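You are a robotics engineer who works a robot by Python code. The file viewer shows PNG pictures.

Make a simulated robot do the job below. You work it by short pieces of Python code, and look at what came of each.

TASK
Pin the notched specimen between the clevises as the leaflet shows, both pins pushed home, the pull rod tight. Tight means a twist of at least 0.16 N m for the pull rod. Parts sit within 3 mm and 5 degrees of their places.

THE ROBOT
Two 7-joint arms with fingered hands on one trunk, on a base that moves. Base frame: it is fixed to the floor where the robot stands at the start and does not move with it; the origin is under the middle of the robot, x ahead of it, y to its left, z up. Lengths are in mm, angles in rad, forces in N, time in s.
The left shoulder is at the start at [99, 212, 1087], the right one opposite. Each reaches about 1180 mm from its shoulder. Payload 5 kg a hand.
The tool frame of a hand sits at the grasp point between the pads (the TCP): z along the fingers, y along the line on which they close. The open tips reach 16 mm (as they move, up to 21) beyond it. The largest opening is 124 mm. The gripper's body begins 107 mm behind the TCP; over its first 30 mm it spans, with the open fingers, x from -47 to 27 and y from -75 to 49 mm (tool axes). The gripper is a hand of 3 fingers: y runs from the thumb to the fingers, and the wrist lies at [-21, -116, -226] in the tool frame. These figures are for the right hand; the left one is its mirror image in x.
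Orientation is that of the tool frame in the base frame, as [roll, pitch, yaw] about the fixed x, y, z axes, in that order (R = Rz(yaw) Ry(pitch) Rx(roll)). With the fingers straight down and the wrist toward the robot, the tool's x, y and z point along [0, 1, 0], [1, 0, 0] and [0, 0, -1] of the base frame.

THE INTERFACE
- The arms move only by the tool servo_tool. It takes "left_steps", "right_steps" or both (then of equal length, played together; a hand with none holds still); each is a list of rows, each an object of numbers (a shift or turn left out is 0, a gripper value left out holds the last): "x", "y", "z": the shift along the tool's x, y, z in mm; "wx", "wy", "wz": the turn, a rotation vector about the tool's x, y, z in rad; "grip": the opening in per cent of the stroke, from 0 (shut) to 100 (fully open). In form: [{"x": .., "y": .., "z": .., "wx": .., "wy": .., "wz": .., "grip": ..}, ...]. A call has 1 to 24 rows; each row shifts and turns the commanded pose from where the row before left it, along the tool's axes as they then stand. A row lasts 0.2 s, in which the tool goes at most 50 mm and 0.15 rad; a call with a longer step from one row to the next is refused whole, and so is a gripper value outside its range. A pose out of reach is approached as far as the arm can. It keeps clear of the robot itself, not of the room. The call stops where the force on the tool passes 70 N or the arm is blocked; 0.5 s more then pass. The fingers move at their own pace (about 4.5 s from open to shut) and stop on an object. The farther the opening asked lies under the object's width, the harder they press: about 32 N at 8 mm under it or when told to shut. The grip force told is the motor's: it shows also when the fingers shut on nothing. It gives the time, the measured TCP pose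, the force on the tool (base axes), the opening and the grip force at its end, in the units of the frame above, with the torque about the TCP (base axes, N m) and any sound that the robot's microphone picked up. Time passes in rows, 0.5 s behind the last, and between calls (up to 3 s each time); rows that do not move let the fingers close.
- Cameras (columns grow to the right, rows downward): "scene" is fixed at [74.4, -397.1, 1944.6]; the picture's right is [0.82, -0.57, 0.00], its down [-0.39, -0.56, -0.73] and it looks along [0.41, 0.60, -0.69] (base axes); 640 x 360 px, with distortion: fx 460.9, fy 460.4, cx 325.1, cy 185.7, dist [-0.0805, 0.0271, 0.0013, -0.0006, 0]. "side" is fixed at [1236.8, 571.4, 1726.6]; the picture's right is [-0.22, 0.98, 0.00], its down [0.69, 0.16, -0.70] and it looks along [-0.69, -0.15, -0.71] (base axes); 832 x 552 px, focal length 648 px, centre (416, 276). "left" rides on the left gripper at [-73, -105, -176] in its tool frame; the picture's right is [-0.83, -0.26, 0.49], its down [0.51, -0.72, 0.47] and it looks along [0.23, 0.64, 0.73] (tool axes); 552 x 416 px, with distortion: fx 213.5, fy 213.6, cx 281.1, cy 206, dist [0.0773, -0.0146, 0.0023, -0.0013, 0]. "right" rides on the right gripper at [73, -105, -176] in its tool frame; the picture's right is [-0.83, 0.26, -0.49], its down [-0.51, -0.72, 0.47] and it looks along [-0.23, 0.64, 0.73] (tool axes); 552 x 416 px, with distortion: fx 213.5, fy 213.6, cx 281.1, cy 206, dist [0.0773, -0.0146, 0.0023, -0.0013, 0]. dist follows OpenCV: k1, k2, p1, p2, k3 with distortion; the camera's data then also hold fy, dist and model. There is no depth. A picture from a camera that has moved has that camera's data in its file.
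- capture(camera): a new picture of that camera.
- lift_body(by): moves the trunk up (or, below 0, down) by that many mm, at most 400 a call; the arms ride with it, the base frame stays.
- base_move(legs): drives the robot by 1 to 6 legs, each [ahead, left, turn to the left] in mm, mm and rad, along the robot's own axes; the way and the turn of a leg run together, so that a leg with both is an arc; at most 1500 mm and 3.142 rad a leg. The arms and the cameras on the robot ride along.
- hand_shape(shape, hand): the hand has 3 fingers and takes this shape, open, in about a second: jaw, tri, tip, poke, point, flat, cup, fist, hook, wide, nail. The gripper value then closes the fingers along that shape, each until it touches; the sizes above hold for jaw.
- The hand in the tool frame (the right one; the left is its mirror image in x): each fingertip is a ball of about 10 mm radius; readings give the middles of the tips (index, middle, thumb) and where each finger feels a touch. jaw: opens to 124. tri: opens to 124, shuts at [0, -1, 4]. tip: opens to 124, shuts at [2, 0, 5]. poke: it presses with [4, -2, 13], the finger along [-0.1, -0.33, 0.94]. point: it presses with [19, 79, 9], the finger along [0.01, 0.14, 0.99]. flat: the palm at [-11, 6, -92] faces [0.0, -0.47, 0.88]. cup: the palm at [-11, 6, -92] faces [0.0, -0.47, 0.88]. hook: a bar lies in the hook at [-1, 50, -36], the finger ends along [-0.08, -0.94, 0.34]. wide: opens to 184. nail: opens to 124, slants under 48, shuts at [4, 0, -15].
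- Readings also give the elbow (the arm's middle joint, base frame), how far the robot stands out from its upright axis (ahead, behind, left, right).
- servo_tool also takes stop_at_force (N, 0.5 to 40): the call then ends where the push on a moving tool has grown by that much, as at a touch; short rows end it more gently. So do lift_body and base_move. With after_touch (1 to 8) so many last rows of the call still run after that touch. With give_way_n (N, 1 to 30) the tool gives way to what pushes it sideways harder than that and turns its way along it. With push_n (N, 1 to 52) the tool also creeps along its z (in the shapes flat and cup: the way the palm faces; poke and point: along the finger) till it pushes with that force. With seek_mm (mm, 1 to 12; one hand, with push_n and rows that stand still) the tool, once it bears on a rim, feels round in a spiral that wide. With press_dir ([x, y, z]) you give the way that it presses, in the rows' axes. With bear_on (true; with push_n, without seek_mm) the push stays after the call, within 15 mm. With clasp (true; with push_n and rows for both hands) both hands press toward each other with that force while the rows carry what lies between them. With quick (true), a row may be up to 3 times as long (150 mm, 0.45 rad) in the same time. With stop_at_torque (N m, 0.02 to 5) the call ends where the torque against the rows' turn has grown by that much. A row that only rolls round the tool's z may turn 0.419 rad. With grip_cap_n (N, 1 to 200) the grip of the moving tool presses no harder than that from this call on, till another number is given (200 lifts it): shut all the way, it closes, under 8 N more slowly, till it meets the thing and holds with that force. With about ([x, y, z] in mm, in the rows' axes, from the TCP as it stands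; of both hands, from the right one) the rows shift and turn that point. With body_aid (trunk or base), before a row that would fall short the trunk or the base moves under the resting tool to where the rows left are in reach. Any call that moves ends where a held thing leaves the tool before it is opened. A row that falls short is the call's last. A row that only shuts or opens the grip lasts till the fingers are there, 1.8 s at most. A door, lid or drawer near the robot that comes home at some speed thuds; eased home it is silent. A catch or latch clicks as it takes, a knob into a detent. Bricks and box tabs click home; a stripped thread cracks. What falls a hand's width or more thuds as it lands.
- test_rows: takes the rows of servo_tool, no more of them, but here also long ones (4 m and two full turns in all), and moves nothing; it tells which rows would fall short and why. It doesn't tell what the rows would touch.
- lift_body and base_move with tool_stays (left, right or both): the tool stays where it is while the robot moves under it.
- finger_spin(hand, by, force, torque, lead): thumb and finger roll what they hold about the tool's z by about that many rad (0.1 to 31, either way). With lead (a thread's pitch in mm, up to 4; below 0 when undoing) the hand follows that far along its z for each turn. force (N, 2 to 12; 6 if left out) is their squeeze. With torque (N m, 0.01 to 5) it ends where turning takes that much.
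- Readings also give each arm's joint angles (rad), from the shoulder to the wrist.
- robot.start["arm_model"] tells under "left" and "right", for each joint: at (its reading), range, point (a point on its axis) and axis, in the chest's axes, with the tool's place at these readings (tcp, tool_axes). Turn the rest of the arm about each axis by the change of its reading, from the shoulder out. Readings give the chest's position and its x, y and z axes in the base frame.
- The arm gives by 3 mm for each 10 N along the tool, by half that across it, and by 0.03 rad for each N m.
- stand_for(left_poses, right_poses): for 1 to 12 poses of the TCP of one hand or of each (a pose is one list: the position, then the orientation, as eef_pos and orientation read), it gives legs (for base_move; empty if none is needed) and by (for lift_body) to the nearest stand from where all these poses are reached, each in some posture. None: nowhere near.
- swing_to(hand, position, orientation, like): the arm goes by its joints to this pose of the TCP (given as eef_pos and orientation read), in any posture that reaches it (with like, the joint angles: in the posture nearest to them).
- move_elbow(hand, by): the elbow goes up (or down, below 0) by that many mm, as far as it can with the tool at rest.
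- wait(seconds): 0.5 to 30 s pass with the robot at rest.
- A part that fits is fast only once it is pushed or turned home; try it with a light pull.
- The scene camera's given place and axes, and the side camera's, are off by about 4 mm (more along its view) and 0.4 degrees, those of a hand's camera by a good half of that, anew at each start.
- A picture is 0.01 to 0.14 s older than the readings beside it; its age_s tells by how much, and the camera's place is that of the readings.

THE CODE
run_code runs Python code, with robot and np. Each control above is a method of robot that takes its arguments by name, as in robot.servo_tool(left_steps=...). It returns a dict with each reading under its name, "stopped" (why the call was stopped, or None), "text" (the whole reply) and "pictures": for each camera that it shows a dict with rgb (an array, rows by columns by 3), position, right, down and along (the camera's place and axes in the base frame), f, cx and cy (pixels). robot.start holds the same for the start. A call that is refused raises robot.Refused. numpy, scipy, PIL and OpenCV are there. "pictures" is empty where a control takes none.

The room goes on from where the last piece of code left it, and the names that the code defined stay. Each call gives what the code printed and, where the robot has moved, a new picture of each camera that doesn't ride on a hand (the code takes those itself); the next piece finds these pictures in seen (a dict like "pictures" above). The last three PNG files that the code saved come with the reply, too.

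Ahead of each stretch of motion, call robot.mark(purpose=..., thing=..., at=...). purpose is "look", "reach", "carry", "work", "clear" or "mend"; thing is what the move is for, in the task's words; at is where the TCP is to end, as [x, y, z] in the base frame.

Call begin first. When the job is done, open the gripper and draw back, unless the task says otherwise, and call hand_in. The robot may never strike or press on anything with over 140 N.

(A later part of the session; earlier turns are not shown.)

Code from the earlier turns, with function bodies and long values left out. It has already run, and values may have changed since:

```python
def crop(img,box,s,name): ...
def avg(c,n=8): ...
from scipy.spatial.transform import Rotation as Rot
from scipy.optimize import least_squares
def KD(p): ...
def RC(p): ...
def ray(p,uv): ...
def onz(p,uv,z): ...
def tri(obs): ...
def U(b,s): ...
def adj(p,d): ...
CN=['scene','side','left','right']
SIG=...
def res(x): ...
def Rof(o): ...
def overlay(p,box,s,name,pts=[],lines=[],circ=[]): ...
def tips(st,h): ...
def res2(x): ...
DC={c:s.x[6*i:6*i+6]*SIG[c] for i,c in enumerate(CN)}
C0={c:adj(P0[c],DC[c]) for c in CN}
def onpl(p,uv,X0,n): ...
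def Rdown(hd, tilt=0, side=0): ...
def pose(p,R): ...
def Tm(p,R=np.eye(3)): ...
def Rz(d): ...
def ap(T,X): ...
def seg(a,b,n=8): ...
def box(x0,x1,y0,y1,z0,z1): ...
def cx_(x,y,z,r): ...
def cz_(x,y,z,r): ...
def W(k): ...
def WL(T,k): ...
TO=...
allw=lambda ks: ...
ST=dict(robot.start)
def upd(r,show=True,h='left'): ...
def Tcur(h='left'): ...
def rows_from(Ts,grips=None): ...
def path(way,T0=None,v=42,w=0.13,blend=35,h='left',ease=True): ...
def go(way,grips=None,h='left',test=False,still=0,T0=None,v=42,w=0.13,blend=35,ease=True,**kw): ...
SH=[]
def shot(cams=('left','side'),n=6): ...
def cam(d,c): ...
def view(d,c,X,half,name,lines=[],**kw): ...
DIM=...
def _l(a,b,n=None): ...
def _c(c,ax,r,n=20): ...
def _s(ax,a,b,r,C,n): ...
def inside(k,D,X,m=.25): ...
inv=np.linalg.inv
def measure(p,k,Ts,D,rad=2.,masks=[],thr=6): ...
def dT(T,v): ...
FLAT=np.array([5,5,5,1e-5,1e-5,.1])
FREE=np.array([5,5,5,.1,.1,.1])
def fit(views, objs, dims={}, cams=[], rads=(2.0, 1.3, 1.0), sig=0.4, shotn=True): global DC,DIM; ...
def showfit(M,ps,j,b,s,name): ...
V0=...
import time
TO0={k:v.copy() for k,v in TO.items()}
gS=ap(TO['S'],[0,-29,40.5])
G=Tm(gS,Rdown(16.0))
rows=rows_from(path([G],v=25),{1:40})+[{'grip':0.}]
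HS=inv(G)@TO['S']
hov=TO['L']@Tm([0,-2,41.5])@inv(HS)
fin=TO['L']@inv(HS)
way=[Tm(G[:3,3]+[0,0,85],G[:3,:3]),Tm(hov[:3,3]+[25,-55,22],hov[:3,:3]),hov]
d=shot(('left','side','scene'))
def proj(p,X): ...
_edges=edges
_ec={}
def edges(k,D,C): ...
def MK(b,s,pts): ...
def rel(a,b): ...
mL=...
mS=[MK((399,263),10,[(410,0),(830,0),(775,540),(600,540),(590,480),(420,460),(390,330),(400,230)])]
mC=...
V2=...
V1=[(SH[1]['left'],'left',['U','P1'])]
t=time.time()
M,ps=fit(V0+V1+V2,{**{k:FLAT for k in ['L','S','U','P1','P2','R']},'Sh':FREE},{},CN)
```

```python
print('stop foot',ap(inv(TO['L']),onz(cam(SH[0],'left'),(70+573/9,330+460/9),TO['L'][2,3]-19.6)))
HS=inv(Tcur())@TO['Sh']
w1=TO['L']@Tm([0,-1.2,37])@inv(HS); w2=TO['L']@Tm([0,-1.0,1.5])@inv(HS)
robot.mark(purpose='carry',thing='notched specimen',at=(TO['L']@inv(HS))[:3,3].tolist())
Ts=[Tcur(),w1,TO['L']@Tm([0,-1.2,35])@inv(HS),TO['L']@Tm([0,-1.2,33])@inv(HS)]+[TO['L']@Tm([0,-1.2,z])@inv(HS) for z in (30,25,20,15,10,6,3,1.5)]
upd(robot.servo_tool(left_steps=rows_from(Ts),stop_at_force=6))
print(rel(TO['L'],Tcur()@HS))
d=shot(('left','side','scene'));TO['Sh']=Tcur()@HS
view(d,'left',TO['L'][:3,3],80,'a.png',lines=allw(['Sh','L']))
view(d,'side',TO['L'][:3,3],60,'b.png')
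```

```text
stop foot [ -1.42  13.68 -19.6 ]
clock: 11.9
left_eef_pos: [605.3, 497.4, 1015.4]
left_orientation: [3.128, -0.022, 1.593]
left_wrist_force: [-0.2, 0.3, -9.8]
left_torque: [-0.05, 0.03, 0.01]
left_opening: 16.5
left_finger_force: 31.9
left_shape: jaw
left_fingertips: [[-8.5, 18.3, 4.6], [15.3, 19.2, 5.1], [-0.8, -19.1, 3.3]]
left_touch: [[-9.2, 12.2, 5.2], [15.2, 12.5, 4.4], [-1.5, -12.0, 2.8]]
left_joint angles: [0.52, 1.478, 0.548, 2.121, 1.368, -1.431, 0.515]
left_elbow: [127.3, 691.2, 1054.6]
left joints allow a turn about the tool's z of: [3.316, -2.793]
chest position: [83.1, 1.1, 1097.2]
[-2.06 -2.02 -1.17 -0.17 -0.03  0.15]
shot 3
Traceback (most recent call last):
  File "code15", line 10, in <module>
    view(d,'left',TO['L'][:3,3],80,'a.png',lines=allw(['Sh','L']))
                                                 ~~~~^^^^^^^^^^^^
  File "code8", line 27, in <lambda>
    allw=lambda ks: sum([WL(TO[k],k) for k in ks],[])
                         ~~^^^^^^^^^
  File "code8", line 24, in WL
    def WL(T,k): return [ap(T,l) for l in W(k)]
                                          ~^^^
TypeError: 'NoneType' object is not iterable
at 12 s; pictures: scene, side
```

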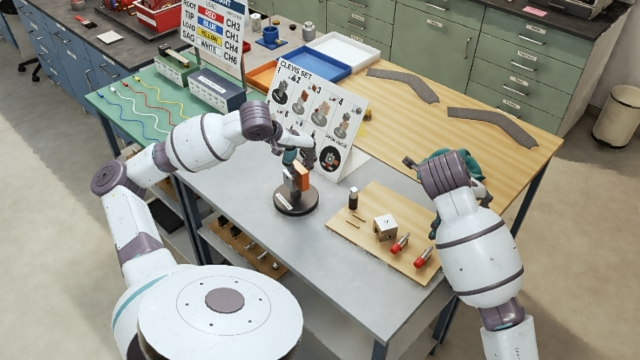

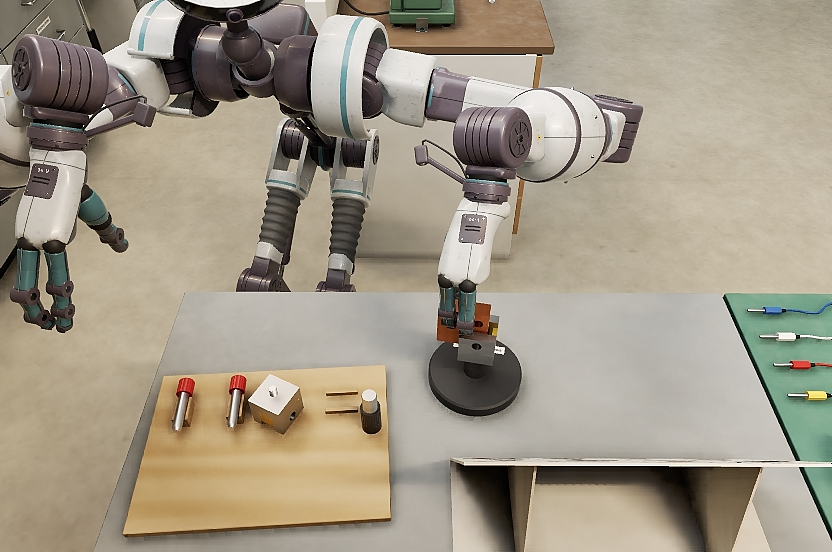

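```python
def W(k):
    D=DIM;k=k[0]
    if k=='L': return box(-27,-12.5,-27,27,-40,14)+box(12.5,27,-27,27,-40,14)+[cx_(x,0,0,D['hr']) for x in(-27,27)]+[cz_(0,0,-94,75),cz_(0,0,-108,75)]
    if k=='S': return box(-12,12,-60,15,-19.5,52.5)+[cx_(x,0,z,D['hr']) for x in(-12,12) for z in (0,33)]
    if k=='U': return box(-27,27,-27,27,-D['ub'],D['ut'])+box(-12.5,12.5,-27,27,-D['ub'],19.5)+[cx_(x,0,0,D['hr']) for x in(-27,27)]+[cz_(0,0,D['ut'],6),cz_(0,0,D['ut']+D['sH'],6)]
    if k=='P': return [cx_(-D['hL'],0,0,D['hR']),cx_(0,0,0,D['hR']),cx_(0,0,0,D['pr']),cx_(D['pL'],0,0,D['pr']),cx_(D['pT'],0,0,D['tr'])]
    if k=='R': return [cz_(0,0,0,D['rR']),cz_(0,0,D['rS'],D['rR']),cz_(0,0,D['rS'],D['rr']),cz_(0,0,D['rH'],D['rr'])]
def movemask(m,p,X0,X1): 
    s=proj(p,X1)[0]-proj(p,X0)[0]; return [np.array(q)+s for q in m]
X0,X1=SH[2]['T'][:3,3],SH[3]['T'][:3,3]
TO['Ln']=TO['L'].copy();TO['Sh']=TO['L']@Tm([0,-1.5,0.5])
V3=[(SH[3]['left'],'left',['Ln','Sh','R','U'],mL),(SH[3]['side'],'side',['Ln','Sh'],movemask(mS,C0['side'],X0,X1)),(SH[3]['scene'],'scene',['Ln','Sh'],movemask(mC,C0['scene'],X0,X1))]
M,ps=fit(V3[1:],{'Ln':FLAT,'Sh':FREE});print(rel(TO['Ln'],TO['Sh']),rel(TO['L'],TO['Ln']))
M,ps=fit([(SH[3]['left'],'left',['Ln','Sh'],mL)],{'Ln':FLAT*[1,1,.05,1,1,1],'Sh':FREE*[1,1,.1,.1,.1,.1]},shotn=False);print(rel(TO['Ln'],TO['Sh']),rel(TO['L'],TO['Ln']))
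M,ps=fit(V3,{'Ln':FLAT,'Sh':FREE});print(rel(TO['Ln'],TO['Sh']),rel(TO['L'],TO['Ln']),rel(Tcur()@HS,TO['Sh']))
for i in range(4): print(rel(SH[i]['T'],Tm(SH[i]['left']['position'],RC(SH[i]['left']).T)))
view(d,'left',TO['L'][:3,3],80,'a.png',lines=allw(['Sh','L']))
view(d,'side',TO['L'][:3,3],60,'b.png')
```

```text
0Ln:92/0.20 0Sh:44/0.15 1Ln:56/0.18 1Sh:54/0.10
Ln [606.76 526.71 975.14] [-0.   -0.    1.28] sd [0.27 0.13 0.36 0.   0.   0.31]
Sh [606.51 524.73 975.39] [-0.33  0.09  1.07] sd [0.61 0.26 0.45 0.42 0.62 0.59]
[-0.29 -1.97  0.25 -0.33  0.09 -0.21] [ 0.08 -0.09  0.19 -0.   -0.    0.21]
0Ln:55/0.10 0Sh:44/0.08
Ln [605.99 527.2  975.13] [-0.   -0.    0.99] sd [0.14 0.28 0.25 0.   0.   0.34]
Sh [605.88 524.61 975.48] [-0.68  0.03  1.1 ] sd [0.44 0.22 0.48 0.24 0.29 0.39]
[-0.15 -2.58  0.35 -0.68  0.03  0.11] [-0.69  0.42  0.18 -0.   -0.   -0.09]
0Ln:55/0.11 0Sh:44/0.08 0R:78/0.21 0U:104/0.11 1Ln:92/0.19 1Sh:44/0.18 2Ln:55/0.20 2Sh:56/0.11
Ln [606.41 526.85 974.85] [-0.   -0.    0.91] sd [0.14 0.12 0.22 0.   0.   0.21]
Sh [606.39 524.58 975.24] [-0.62  0.07  1.11] sd [0.31 0.16 0.31 0.23 0.29 0.36]
[-0.05 -2.27  0.38 -0.62  0.07  0.2 ] [-0.27  0.07 -0.1  -0.   -0.   -0.16] [ 1.73 -0.19  1.46 -0.45  0.1  -0.11]
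[ -72.41 -105.   -176.35  -31.73  -48.79 -144.16]
[ -72.54 -103.96 -177.8   -31.71  -48.74 -144.23]
[ -73.69 -104.91 -175.89  -32.02  -48.64 -144.22]
[ -73.09 -104.03 -177.98  -31.77  -48.66 -144.21]
a.png left (198, 209, 358, 337) 8
b.png side (418, 284, 538, 380) 10
at 12 s; pictures: a.png, b.png
```

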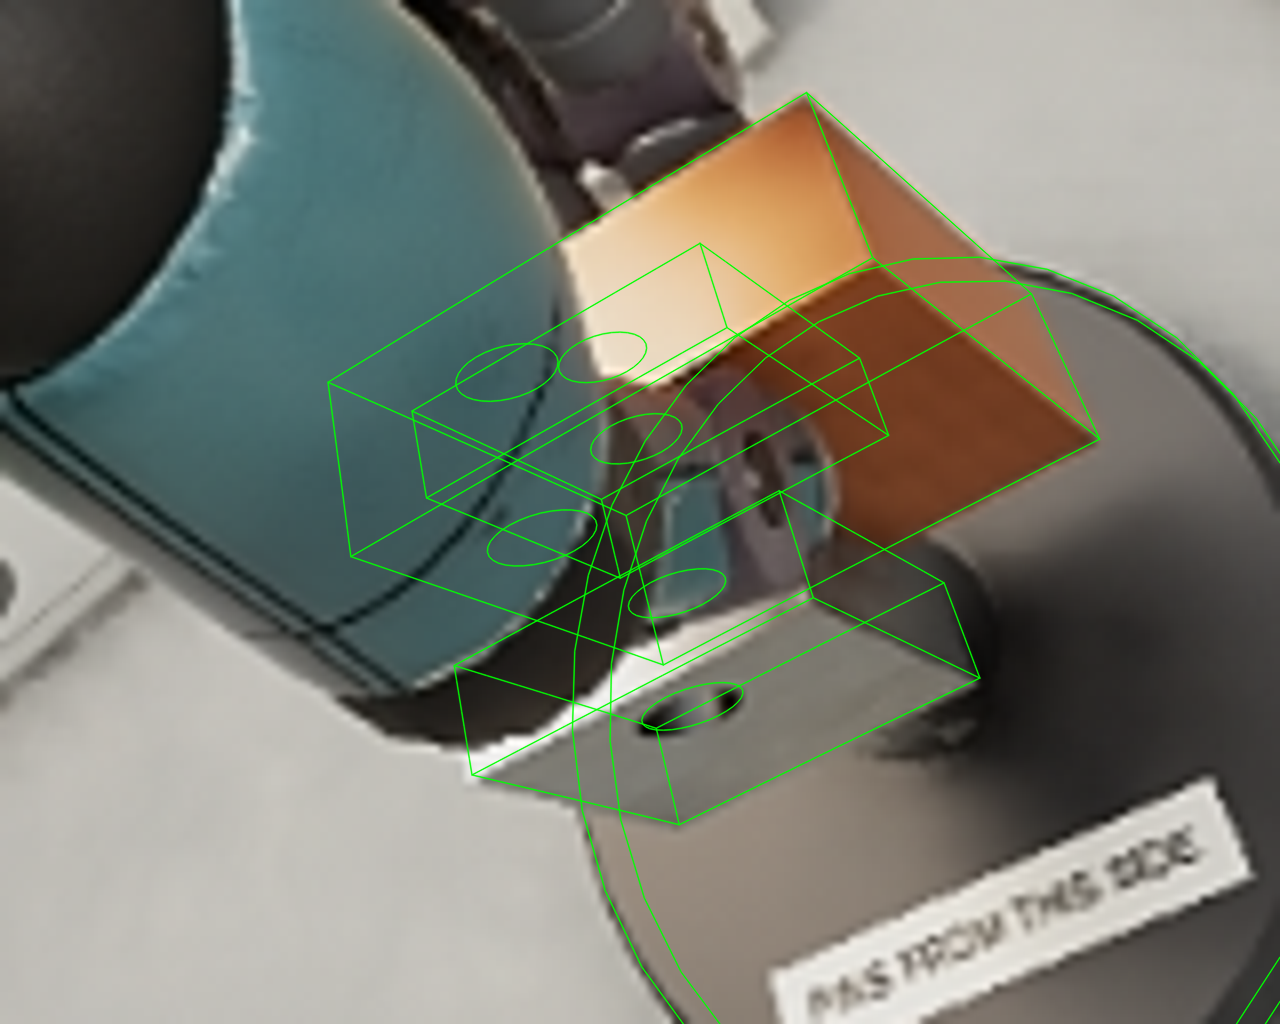

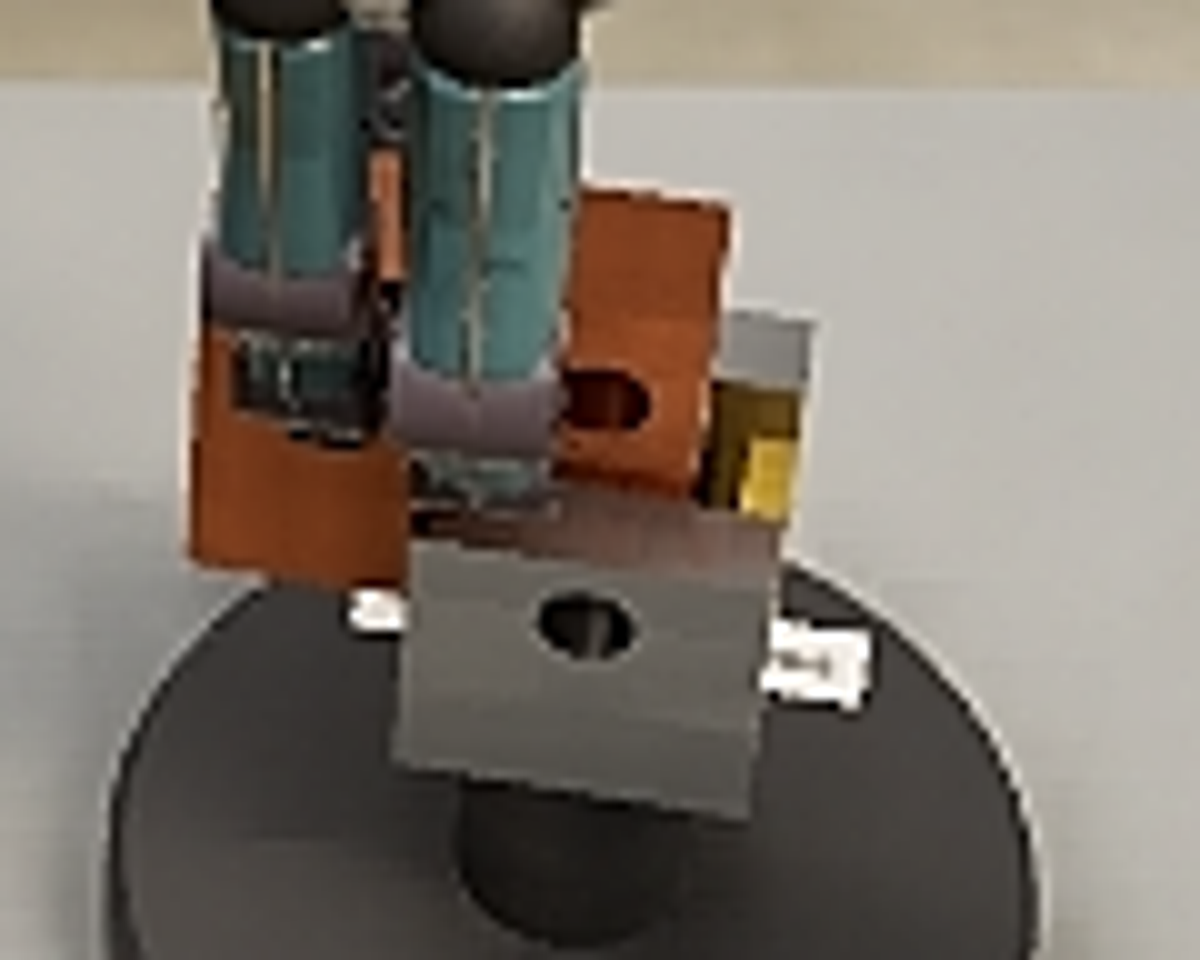

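```python
def shift(v,n=1,h='left'):
    q=Tcur(h)[:3,:3].T@np.array(v,float)/n; return [dict(x=float(q[0]),y=float(q[1]),z=float(q[2])) for i in range(n)]
RL=TO['L'][:3,:3]
def brief(r): 
    upd(r,False); print({k.replace('left_',''):r[k] for k in r if k in('stopped','clock','left_eef_pos','left_wrist_force','left_mean force','left_torque','left_opening','left_finger_force','left_touch') or 'sound' in k or 'heard' in k}); 
    ex=[l for l in r['text'].split('\n') if not l.startswith(('left_','right_','clock','stands','chest','robot x','trunk'))]
    if ex: print(ex)
    return r
robot.mark(purpose='carry',thing='notched specimen',at=(TO['L']@inv(HS))[:3,3].tolist())
r=brief(robot.servo_tool(left_steps=shift(RL@[0,2.9,0],3),stop_at_force=3))
r=brief(robot.servo_tool(left_steps=shift([0,0,-3.0],3)+[{'x':0.}]*2,stop_at_force=10))
d=shot(('left','side','scene'))
TO['Sh']=TO['L'].copy()
V=[(d['left'],'left',['Ln','Sh','R','U'],mL),(d['side'],'side',['Ln','Sh'],V3[1][3]),(d['scene'],'scene',['Ln','Sh'],V3[2][3])]
M,ps=fit(V,{'Ln':FLAT,'Sh':FREE});print(rel(TO['Ln'],TO['Sh']),rel(TO['L'],TO['Ln']))
```

```text
{'stopped': None, 'clock': 12.7, 'eef_pos': [606.5, 498.9, 1016.3], 'wrist_force': [0.2, -0.1, -10.1], 'torque': [-0.05, -0.02, 0.0], 'opening': 16.5, 'finger_force': 31.8, 'touch': [[-9.2, 12.5, 4.9], [14.4, 11.9, 5.4], [-1.1, -12.0, 3.0]]}
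["left joints allow a turn about the tool's z of: [3.316, -2.793]"]
{'stopped': None, 'clock': 13.9, 'eef_pos': [607.1, 499.2, 1016.0], 'wrist_force': [1.3, -2.6, -3.6], 'mean force': [0.72, -2.54, -5.34], 'torque': [-0.01, 0.02, -0.02], 'opening': 17.0, 'finger_force': 32.5, 'touch': [[-8.4, 12.3, 5.2], [15.9, 11.5, 5.9], [-1.2, -12.1, 3.1]]}
["left joints allow a turn about the tool's z of: [3.316, -2.793]"]
shot 4
0Ln:54/0.11 0Sh:41/0.09 0R:76/0.10 0U:105/0.11 1Ln:92/0.19 1Sh:44/0.18 2Ln:54/0.15 2Sh:49/0.21
Ln [607.01 526.7  975.41] [-0.   -0.    1.13] sd [0.14 0.12 0.22 0.   0.   0.21]
Sh [606.75 526.94 975.32] [ 0.21 -0.08  2.09] sd [0.34 0.19 0.32 0.25 0.28 0.4 ]
[-0.25  0.24 -0.09  0.21 -0.08  0.96] [ 0.33 -0.09  0.45 -0.   -0.    0.06]
at 14 s; pictures: scene, side
```

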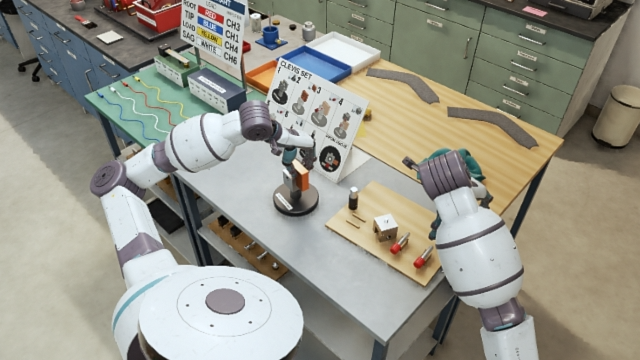

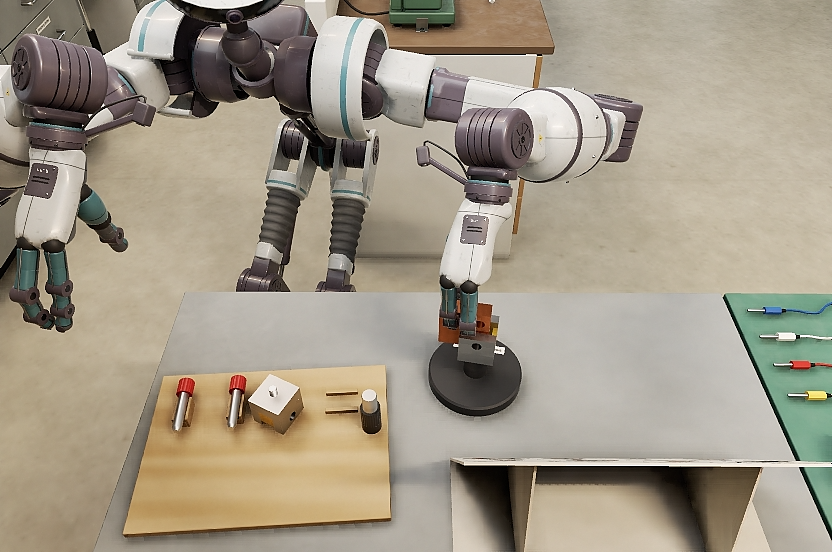

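```python
MT=np.mean([rel(s['T'],Tm(s['left']['position'],RC(s['left']).T)) for s in SH],0);print(MT)
def Tcam(d):
    MT=np.mean([rel(s['T'],Tm(s['left']['position'],RC(s['left']).T)) for s in SH],0)
    return Tm(d['left']['position'],Rot.from_matrix(RC(d['left']).T).as_matrix())@inv(Tm(MT[:3],Rot.from_rotvec(MT[3:],degrees=True).as_matrix()))
T0=Tcam(d)
up=Tm(T0[:3,3]+[5,-25,85],Rdown(-8,0,4))
robot.mark(purpose='clear',thing='notched specimen',at=up[:3,3].tolist())
rows=[{'z':1.0},{'grip':42/1.24}]+rows_from(path([Tm(T0[:3,3]+[0,0,42],T0[:3,:3]),up],T0=T0,v=35))
r=brief(robot.servo_tool(left_steps=rows))
upd(robot.hand_shape(shape='tip',hand='left'))
d=shot(('left','side','scene'))
overlay(cam(d,'left'),(0,0,552,416),2.5,'a.png',lines=allw(['Sh','L']))
view(d,'side',Tcur()[:3,3],130,'b.png')
```

```text
[ -73.05 -104.41 -176.74  -31.83  -48.75 -144.17]
{'stopped': None, 'clock': 17.4, 'eef_pos': [610.9, 474.7, 1097.0], 'wrist_force': [-0.5, -0.1, -0.7], 'torque': [-0.01, 0.0, -0.01], 'opening': 40.8, 'finger_force': 0.0}
["left joints allow a turn about the tool's z of: [3.142, -2.793]"]
clock: 18.3
left_eef_pos: [610.9, 474.6, 1097.1]
left_orientation: [-3.14, -0.075, 1.433]
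left_wrist_force: [0.4, -0.4, -0.3]
left_torque: [-0.03, 0.0, 0.01]
left_opening: 118.0
left_finger_force: 0.1
left_shape: tip
left_fingertips: [[-0.1, 70.4, 2.6], [13.1, -4.1, -50.7], [-0.5, -71.2, 2.4]]
left_joint angles: [0.508, 1.676, 0.614, 2.037, 1.587, -1.384, 0.374]
left_elbow: [137.8, 683.6, 1151.3]
chest position: [83.6, -0.4, 1096.2]
shot 5
b.png side (317, 167, 577, 375) 5
at 18 s; pictures: scene, side, a.png, b.png
```

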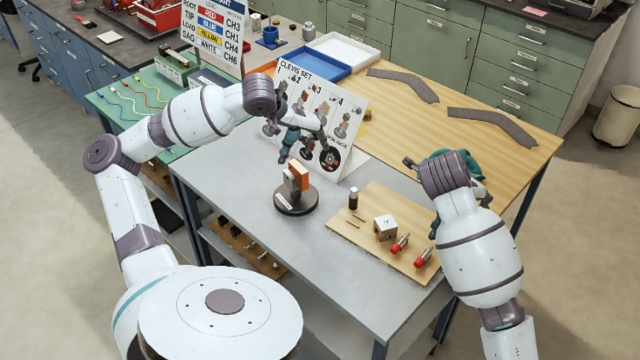

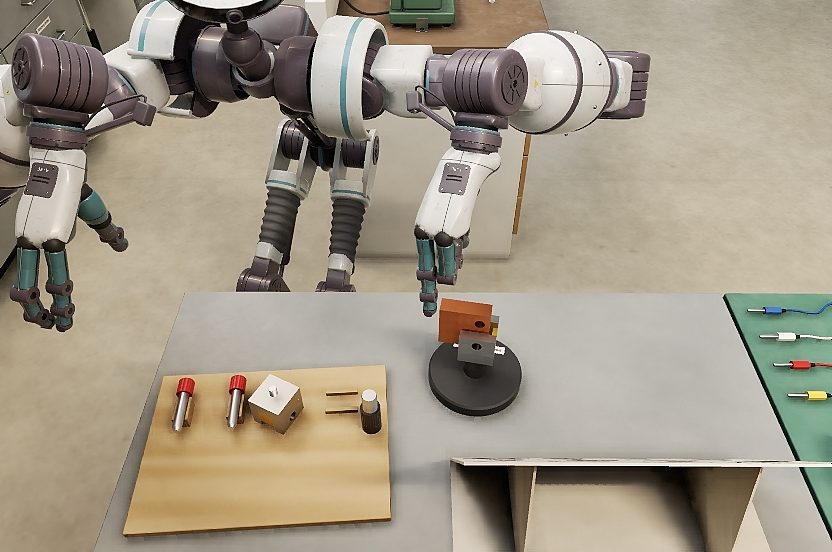

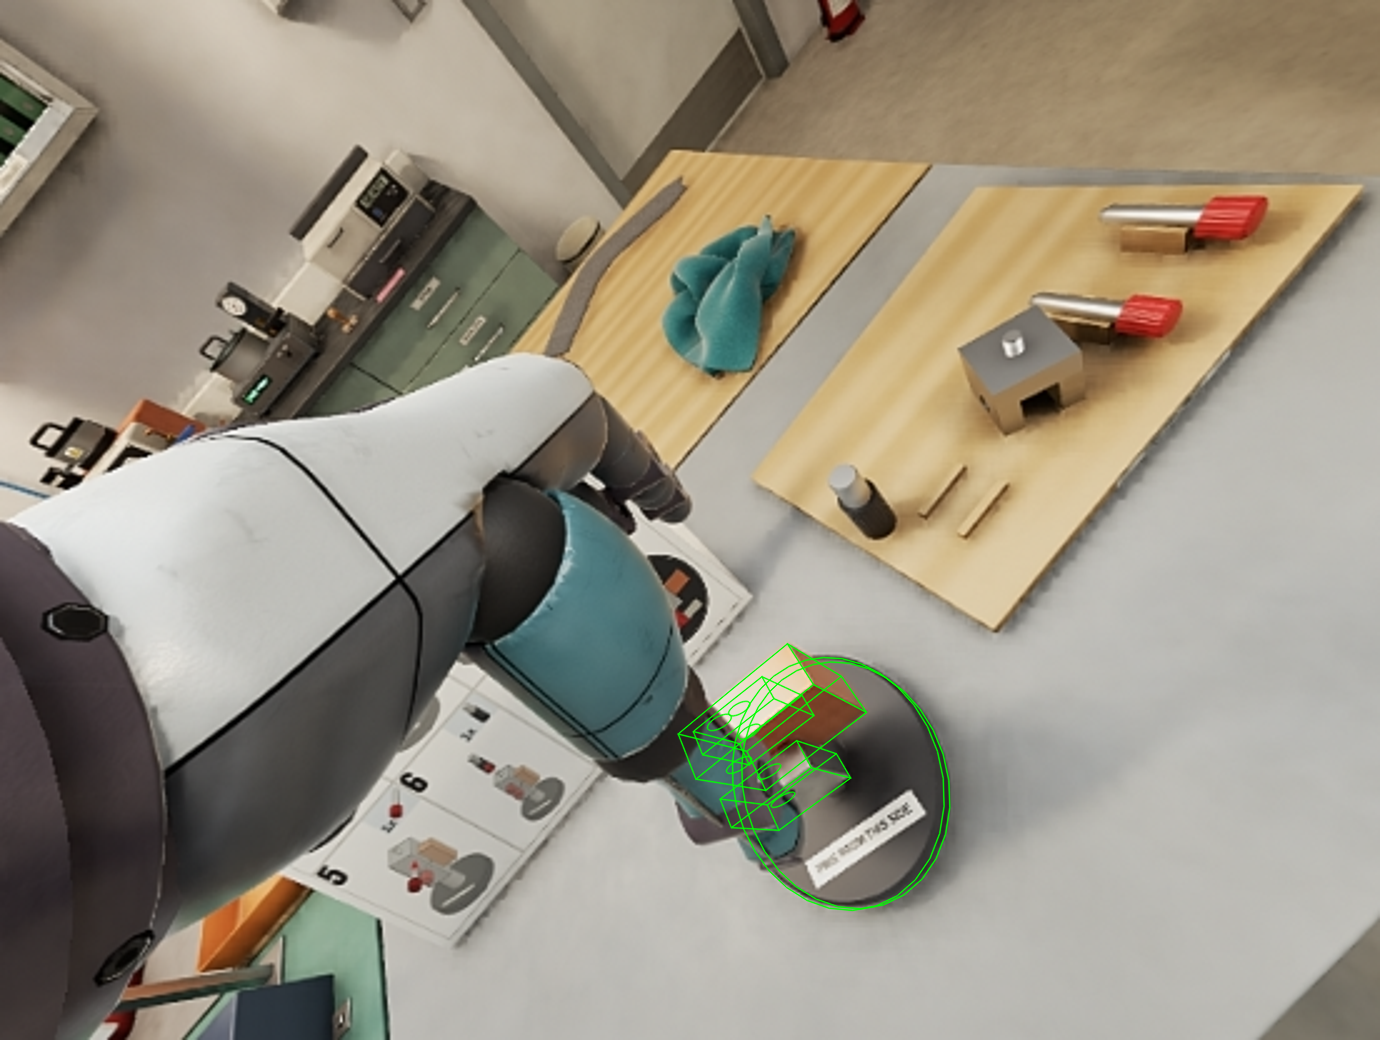

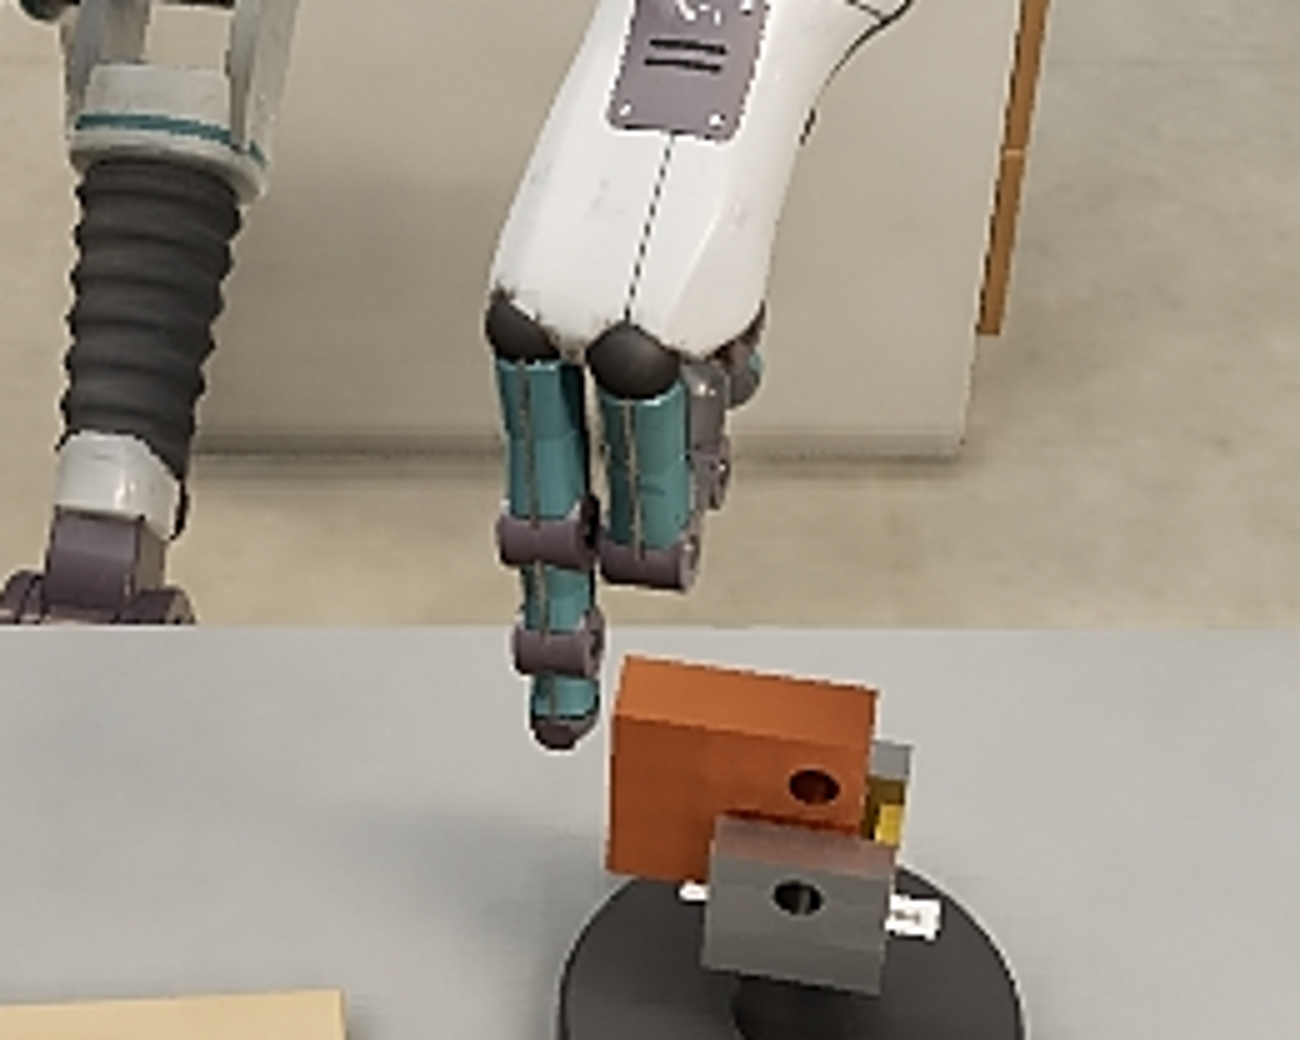

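```python
RP_=Rdown(-90,0,30)
def pin_grasp(T,pc=np.array([-1.5,0,4.]),x=-12.5): return T@Tm(np.array([x,0,0])-RP_@pc,RP_)
G=pin_grasp(TO['P1']); pre=Tm(G[:3,3]+[-8,-2,38],G[:3,:3])
way=[Tm(G[:3,3]+[-35,55,120],Rdown(-62,0,25)),pre]
T0=Tcam(d)
go(way,{0:46},T0=T0,test=True)
print(robot.test_rows(left_steps=rows_from([T0]+way+[G,pre,pin_grasp(TO['L']@Tm([-100,0,0])),pin_grasp(TO['L']@Tm([-27,0,0]))]))['text'])
robot.mark(purpose='reach',thing='first pin',at=G[:3,3].tolist())
go(way,{0:46},T0=T0)
d=shot(('left','side','scene','right'))
print(rel(pre,Tcam(d)),rel(pre,Tcur()))
overlay(cam(d,'left'),(0,0,552,416),2.5,'a.png',lines=allw(['P1','P2','U']))
view(d,'side',G[:3,3],80,'b.png',circ=[(t,7) for t in tips(ST,'left')])
view(d,'right',G[:3,3],100,'c.png',circ=[(t,7) for t in tips(ST,'left')])
```

```text
12 every row is in reach
left fingertips at the last pose, as now bent (base frame): [[736.0, 101.0, 933.0], [701.0, 168.0, 986.0], [697.0, 236.0, 934.0]]
every row is in reach
left fingertips at the last pose, as now bent (base frame): [[570.0, 455.0, 976.0], [553.0, 529.0, 1029.0], [567.0, 596.0, 977.0]]
clock: 21.2
left_eef_pos: [716.5, 168.2, 936.0]
left_orientation: [-3.138, -0.522, 0.279]
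left_wrist_force: [-1.0, 0.0, -0.6]
left_torque: [0.0, -0.01, -0.02]
left_opening: 42.9
left_finger_force: 0.1
left_shape: tip
left_fingertips: [[-1.2, 33.0, 5.0], [12.7, -2.9, -56.7], [0.3, -34.0, 3.6]]
left_joint angles: [-0.127, 2.227, 0.71, 2.154, 1.438, -0.452, -0.166]
left_elbow: [332.1, 575.9, 1292.8]
left joints allow a turn about the tool's z of: [0.0, 0.0]
chest position: [81.8, 0.4, 1100.1]
shot 6
[ 0.    1.03  0.97  0.15 -0.26  0.03] [ 0.59  1.53 -0.03  0.15 -0.09  0.1 ]
b.png side (157, 319, 317, 447) 8
c.png right (18, 194, 218, 354) 6
at 21 s; pictures: scene, side, a.png, b.png, c.png
```

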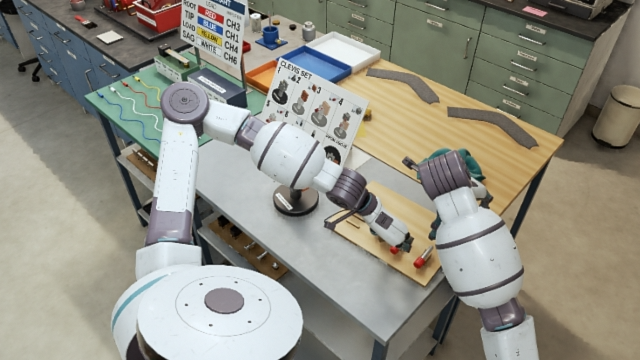

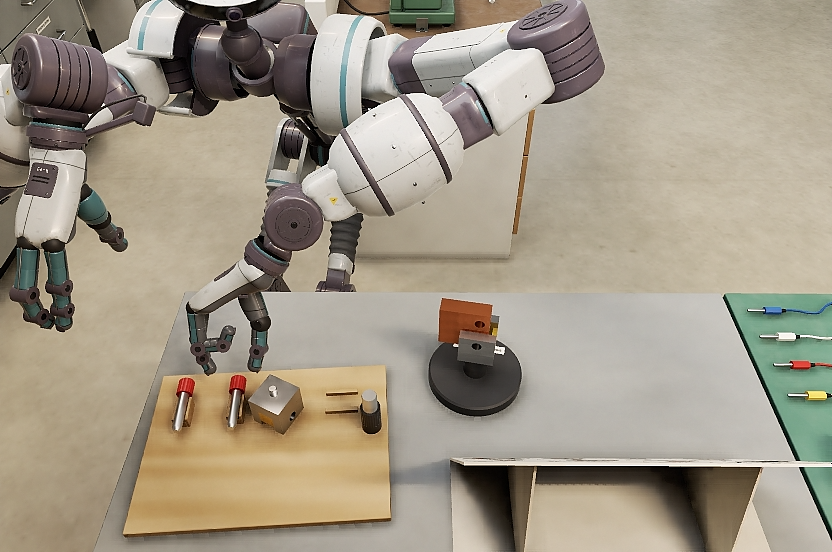

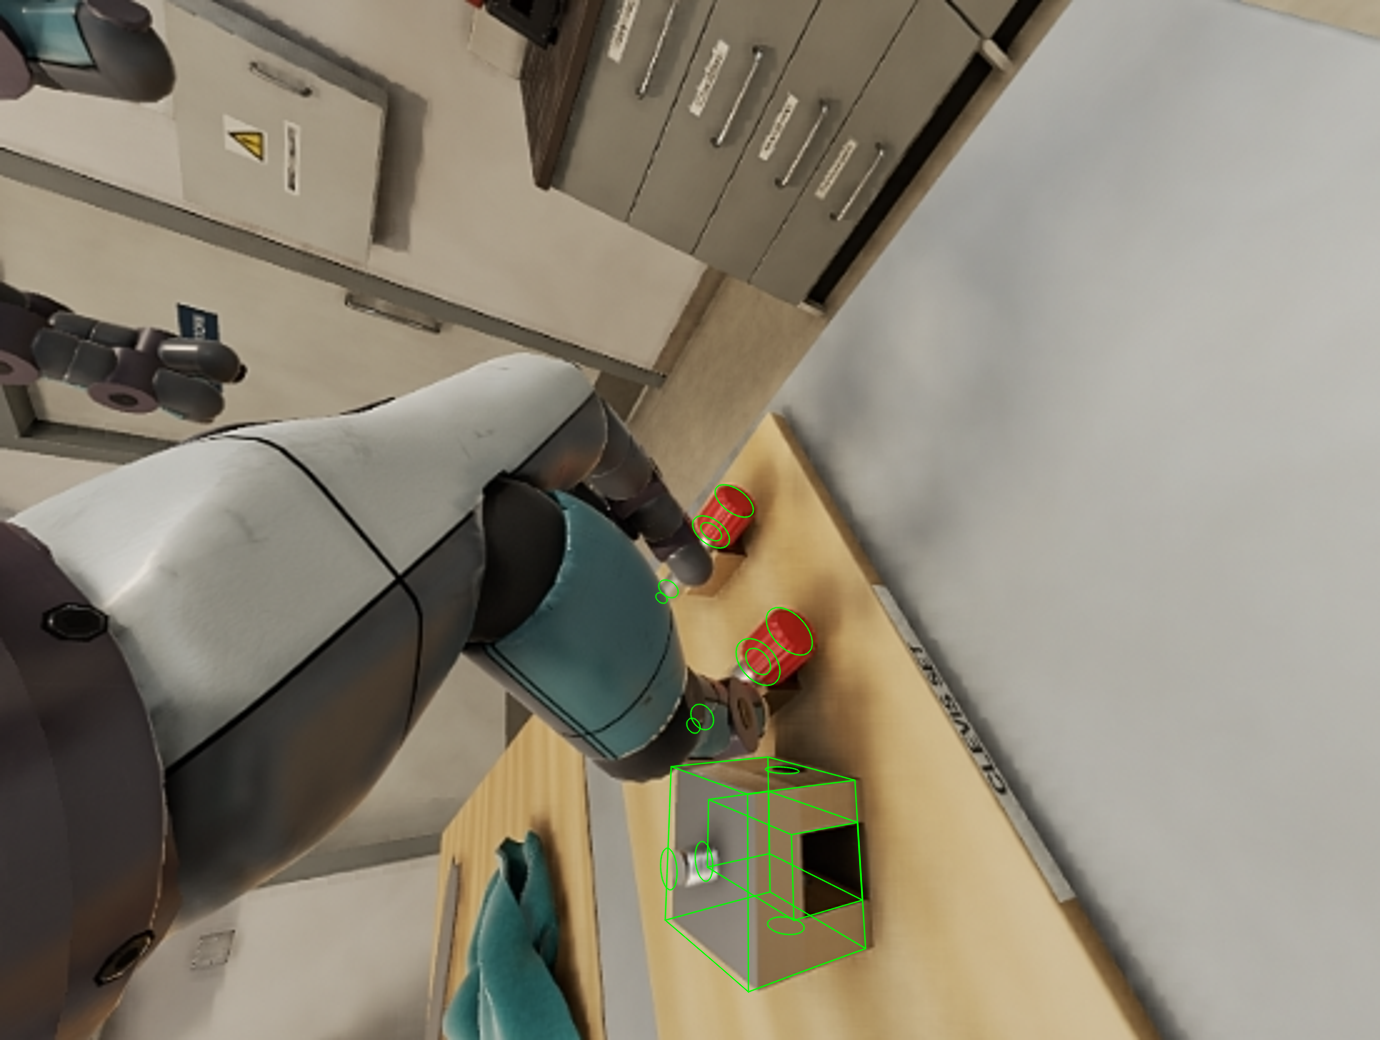

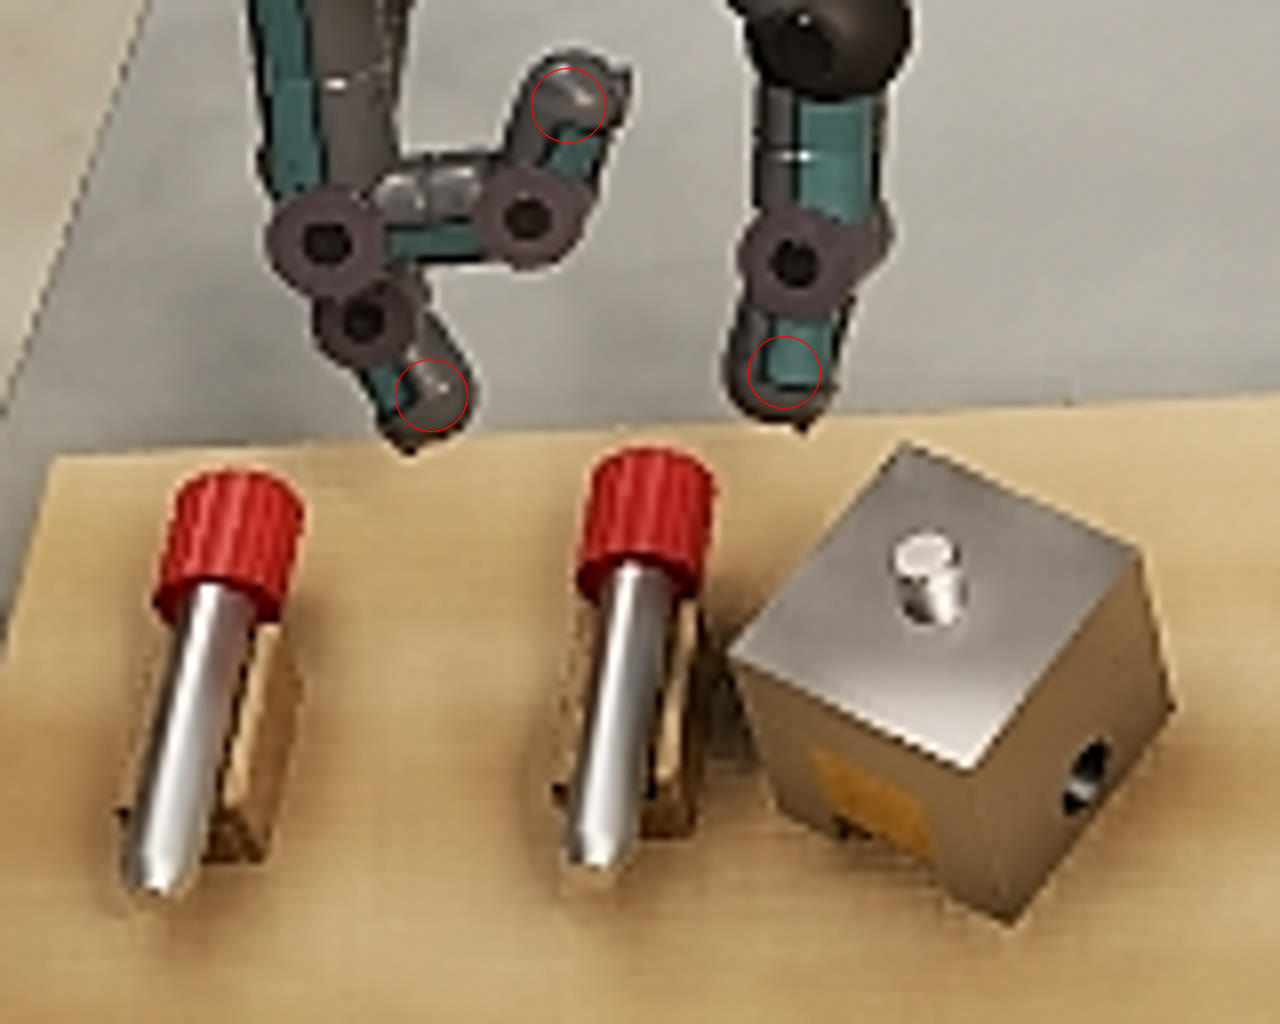

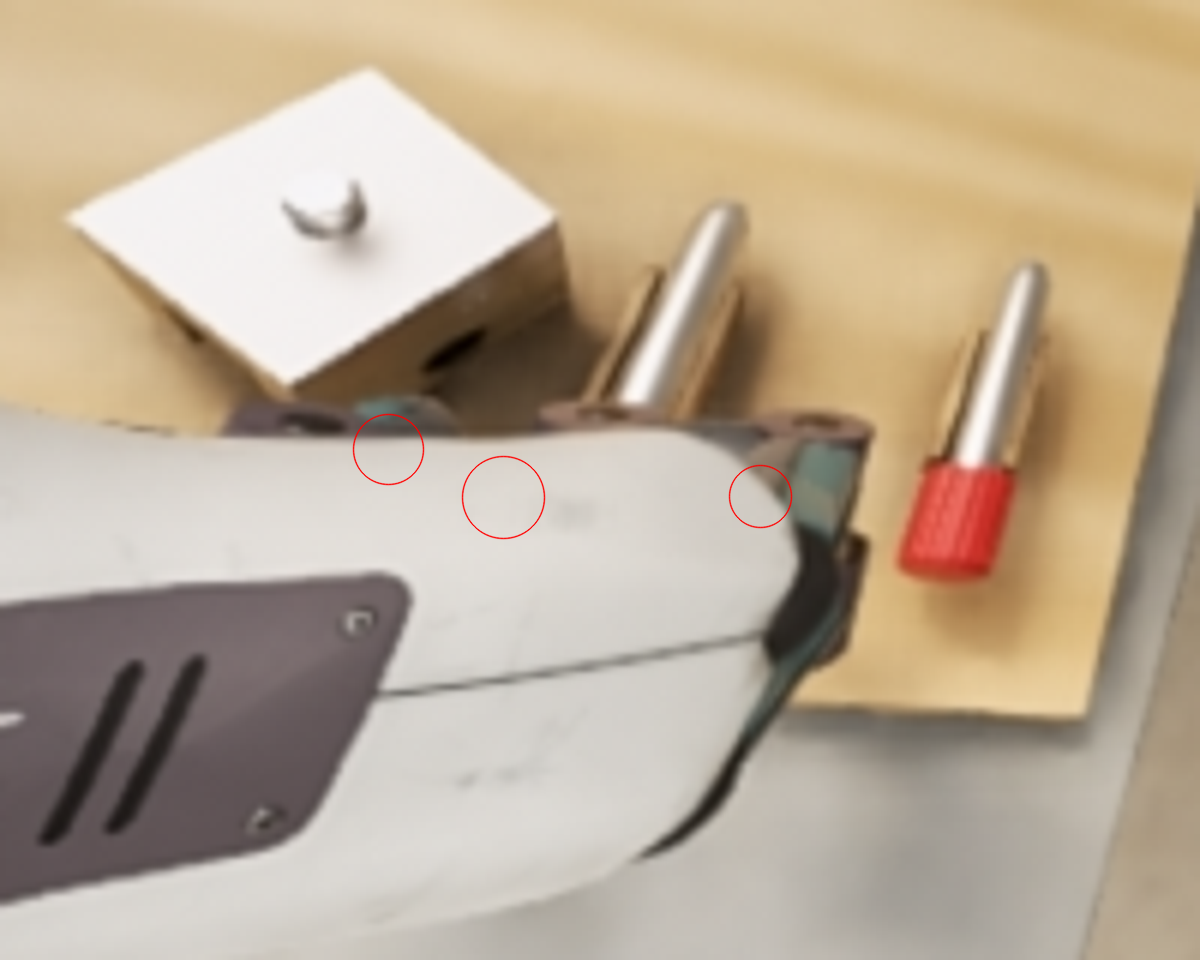

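```python
SN=np.array([.4]*3+[.001]*3)
def fit(views,objs,dims={},cams=[],rads=(2.,1.3,1.),sig=.4,shotn=True,extra=None):
    global DC,DIM
    on=list(objs);dn=list(dims);T0={k:TO[k].copy() for k in on};D0=dict(DIM)
    hv=[i for i,v in enumerate(views) if v[1] in('left','right') and shotn]
    x=np.r_[np.zeros(6*len(on)+len(dn)),np.concatenate([DC[c]/SIG[c] for c in cams]+[[]]),np.zeros(6*len(hv))]
    def unp(x):
        Ts=dict(TO);D=dict(D0);dc=dict(DC);i=0
        for k in on: Ts[k]=dT(T0[k],x[i:i+6]*objs[k]);i+=6
        for k in dn: D[k]=D0[k]+x[i]*dims[k];i+=1
        for c in cams: dc[c]=x[i:i+6]*SIG[c];i+=6
        ps=[]
        for j,v in enumerate(views):
            e=dc[v[1]].copy()
            if j in hv: e=e+x[i:i+6]*SN;i+=6
            ps.append(adj(v[0],e))
        return Ts,D,dc,ps
    for rad in rads:
        Ts,D,dc,ps=unp(x);M=[];cache={}
        for j,v in enumerate(views):
            for k in v[2]:
                m=measure(ps[j],k,{q:Ts[q] for q in v[2]},D,rad,v[3] if len(v)>3 else [])
                if m: M.append((j,k)+m)
        Cs={(j,k):ap(inv(Ts[k]),ps[j]['position']) for j,k,*_ in M}
        def rs(x,parts=False):
            Ts,D,dc,ps=unp(x);r=[];dk=tuple(D.values())
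            for j,k,i,q,n in M:
                if (j,k,dk) not in cache: cache[j,k,dk]=edges(k,D,Cs[j,k])[0][i]
                r.append(((proj(ps[j],ap(Ts[k],cache[j,k,dk]))-q)*n).sum(1))
            if parts: return r
            r=np.concatenate(r)/sig; r=np.sign(r)*np.sqrt(np.log1p(r*r))
            return np.r_[r*.7,x,extra(Ts) if extra else []]
        so=least_squares(rs,x,max_nfev=15);x=so.x
    Ts,DIM,DC,ps=unp(x);TO.update(Ts);sd=np.sqrt(np.diag(inv(so.jac.T@so.jac)))
    print(' '.join('%d%s:%d/%.2f'%(m[0],m[1],len(r),np.median(np.abs(r))) for m,r in zip(M,rs(x,True))))
    for i,k in enumerate(on): print(k,TO[k][:3,3],Rot.from_matrix(TO[k][:3,:3]).as_euler('xyz',degrees=True),'sd',sd[6*i:6*i+6]*objs[k]*[1,1,1,57,57,57])
    if dn: print({k:round(float(DIM[k]),2) for k in dn})
    for c in cams: print(c,DC[c]/SIG[c])
    if hv: print('shot noise',x[-6*len(hv):].reshape(-1,6))
    return M,ps
m5=[MK((0,0),2.5,[(0,450),(520,340),(600,360),(700,500),(660,540),(700,680),(810,810),(800,875),(680,850),(600,780),(160,950),(0,1040)])]
m6=[MK((0,0),2.5,[(0,450),(520,340),(600,360),(720,560),(700,595),(675,595),(700,670),(755,670),(775,720),(760,758),(680,760),(640,790),(160,950),(0,1040)])]
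V5=[(SH[5]['left'],'left',['U','P1','P2','R'],m5)];V6=[(SH[6]['left'],'left',['U','P1','P2'],m6)]
VA=V0+V1+[(SH[2]['left'],'left',['R','U'],mL)]+V5+V6
M,ps=fit(VA,{k:FLAT for k in ['L','S','U','P1','P2','R']},{k:.7 for k in('ut','ub','uc','sl','hL','hR','pT','pr','rH','rS','rR')},CN,rads=(3,2,1.3,1))
showfit(M,ps,8,(250,180,360,405),5,'a.png')
print(rel(G,pin_grasp(TO['P1'])))
```

```text
0L:134/0.18 0S:91/0.17 0U:105/0.11 0P1:80/0.34 0P2:76/0.28 0R:51/0.12 1L:133/0.11 1S:90/0.19 1U:98/0.11 1P1:66/0.15 1P2:67/0.19 1R:78/0.20 2L:133/0.10 2S:99/0.10 2U:74/0.10 2P1:74/0.19 2P2:32/0.21 2R:76/0.12 3S:18/0.04 3U:94/0.19 3P1:71/0.28 3P2:72/0.28 4L:92/0.10 4S:55/0.10 4U:104/0.10 4P1:74/0.14 4P2:45/0.27 5U:106/0.12 5P1:70/0.15 6R:78/0.19 6U:108/0.10 7U:104/0.10 7P1:77/0.18 7P2:77/0.16 7R:78/0.19 8U:110/0.11 8P1:46/0.18 8P2:46/0.19
L [606.05 527.88 974.54] [-0.   -0.    1.14] sd [0.59 0.46 1.2  0.   0.   0.17]
S [699.62 356.11 891.01] [-0.   -0.   15.99] sd [0.5  0.49 1.17 0.   0.   0.21]
U [746.91 246.55 885.47] [   0.      0.   -104.95] sd [0.41 0.57 1.2  0.   0.   0.12]
P1 [735.82 175.96 892.07] [-0.    0.   16.11] sd [0.54 0.5  1.19 0.   0.   0.14]
P2 [758.14  99.05 891.95] [ 0.  -0.  15.9] sd [0.59 0.54 1.21 0.   0.   0.19]
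R [735.53 390.84 871.84] [ 0.  -0.   0.1] sd [0.56 0.44 1.23 0.   0.   5.7 ]
{'ut': 39.66, 'ub': 14.25, 'uc': 19.02, 'sl': 12.33, 'hL': 25.44, 'hR': 11.8, 'pT': 64.16, 'pr': 6.81, 'rH': 79.59, 'rS': 48.52, 'rR': 14.68}
scene [ 0.14  0.21  0.01 -1.3   0.82 -0.87]
side [ 0.15  0.18 -0.45  0.39  0.15  0.39]
left [-0.87 -0.17  0.04 -0.39 -0.63  0.13]
right [-0.76 -0.01  0.25 -0.47 -0.97 -0.52]
shot noise [[-0.63 -0.71 -0.11  0.88 -0.53 -0.14]
 [-0.18 -0.    0.03 -0.13 -0.28 -0.15]
 [-0.52 -0.88  0.24  0.12 -0.38 -0.27]
 [ 1.32  1.11  0.81 -0.54  0.44  0.4 ]
 [ 0.6  -0.11 -0.14  0.15  0.67 -0.26]
 [ 0.15  0.92  0.09 -0.9   0.06 -0.05]
 [-1.13 -0.38 -0.88  0.18 -0.45  0.35]]
[-0.89 -0.87  1.09  0.01 -0.   -0.01]
at 21 s; pictures: a.png
```

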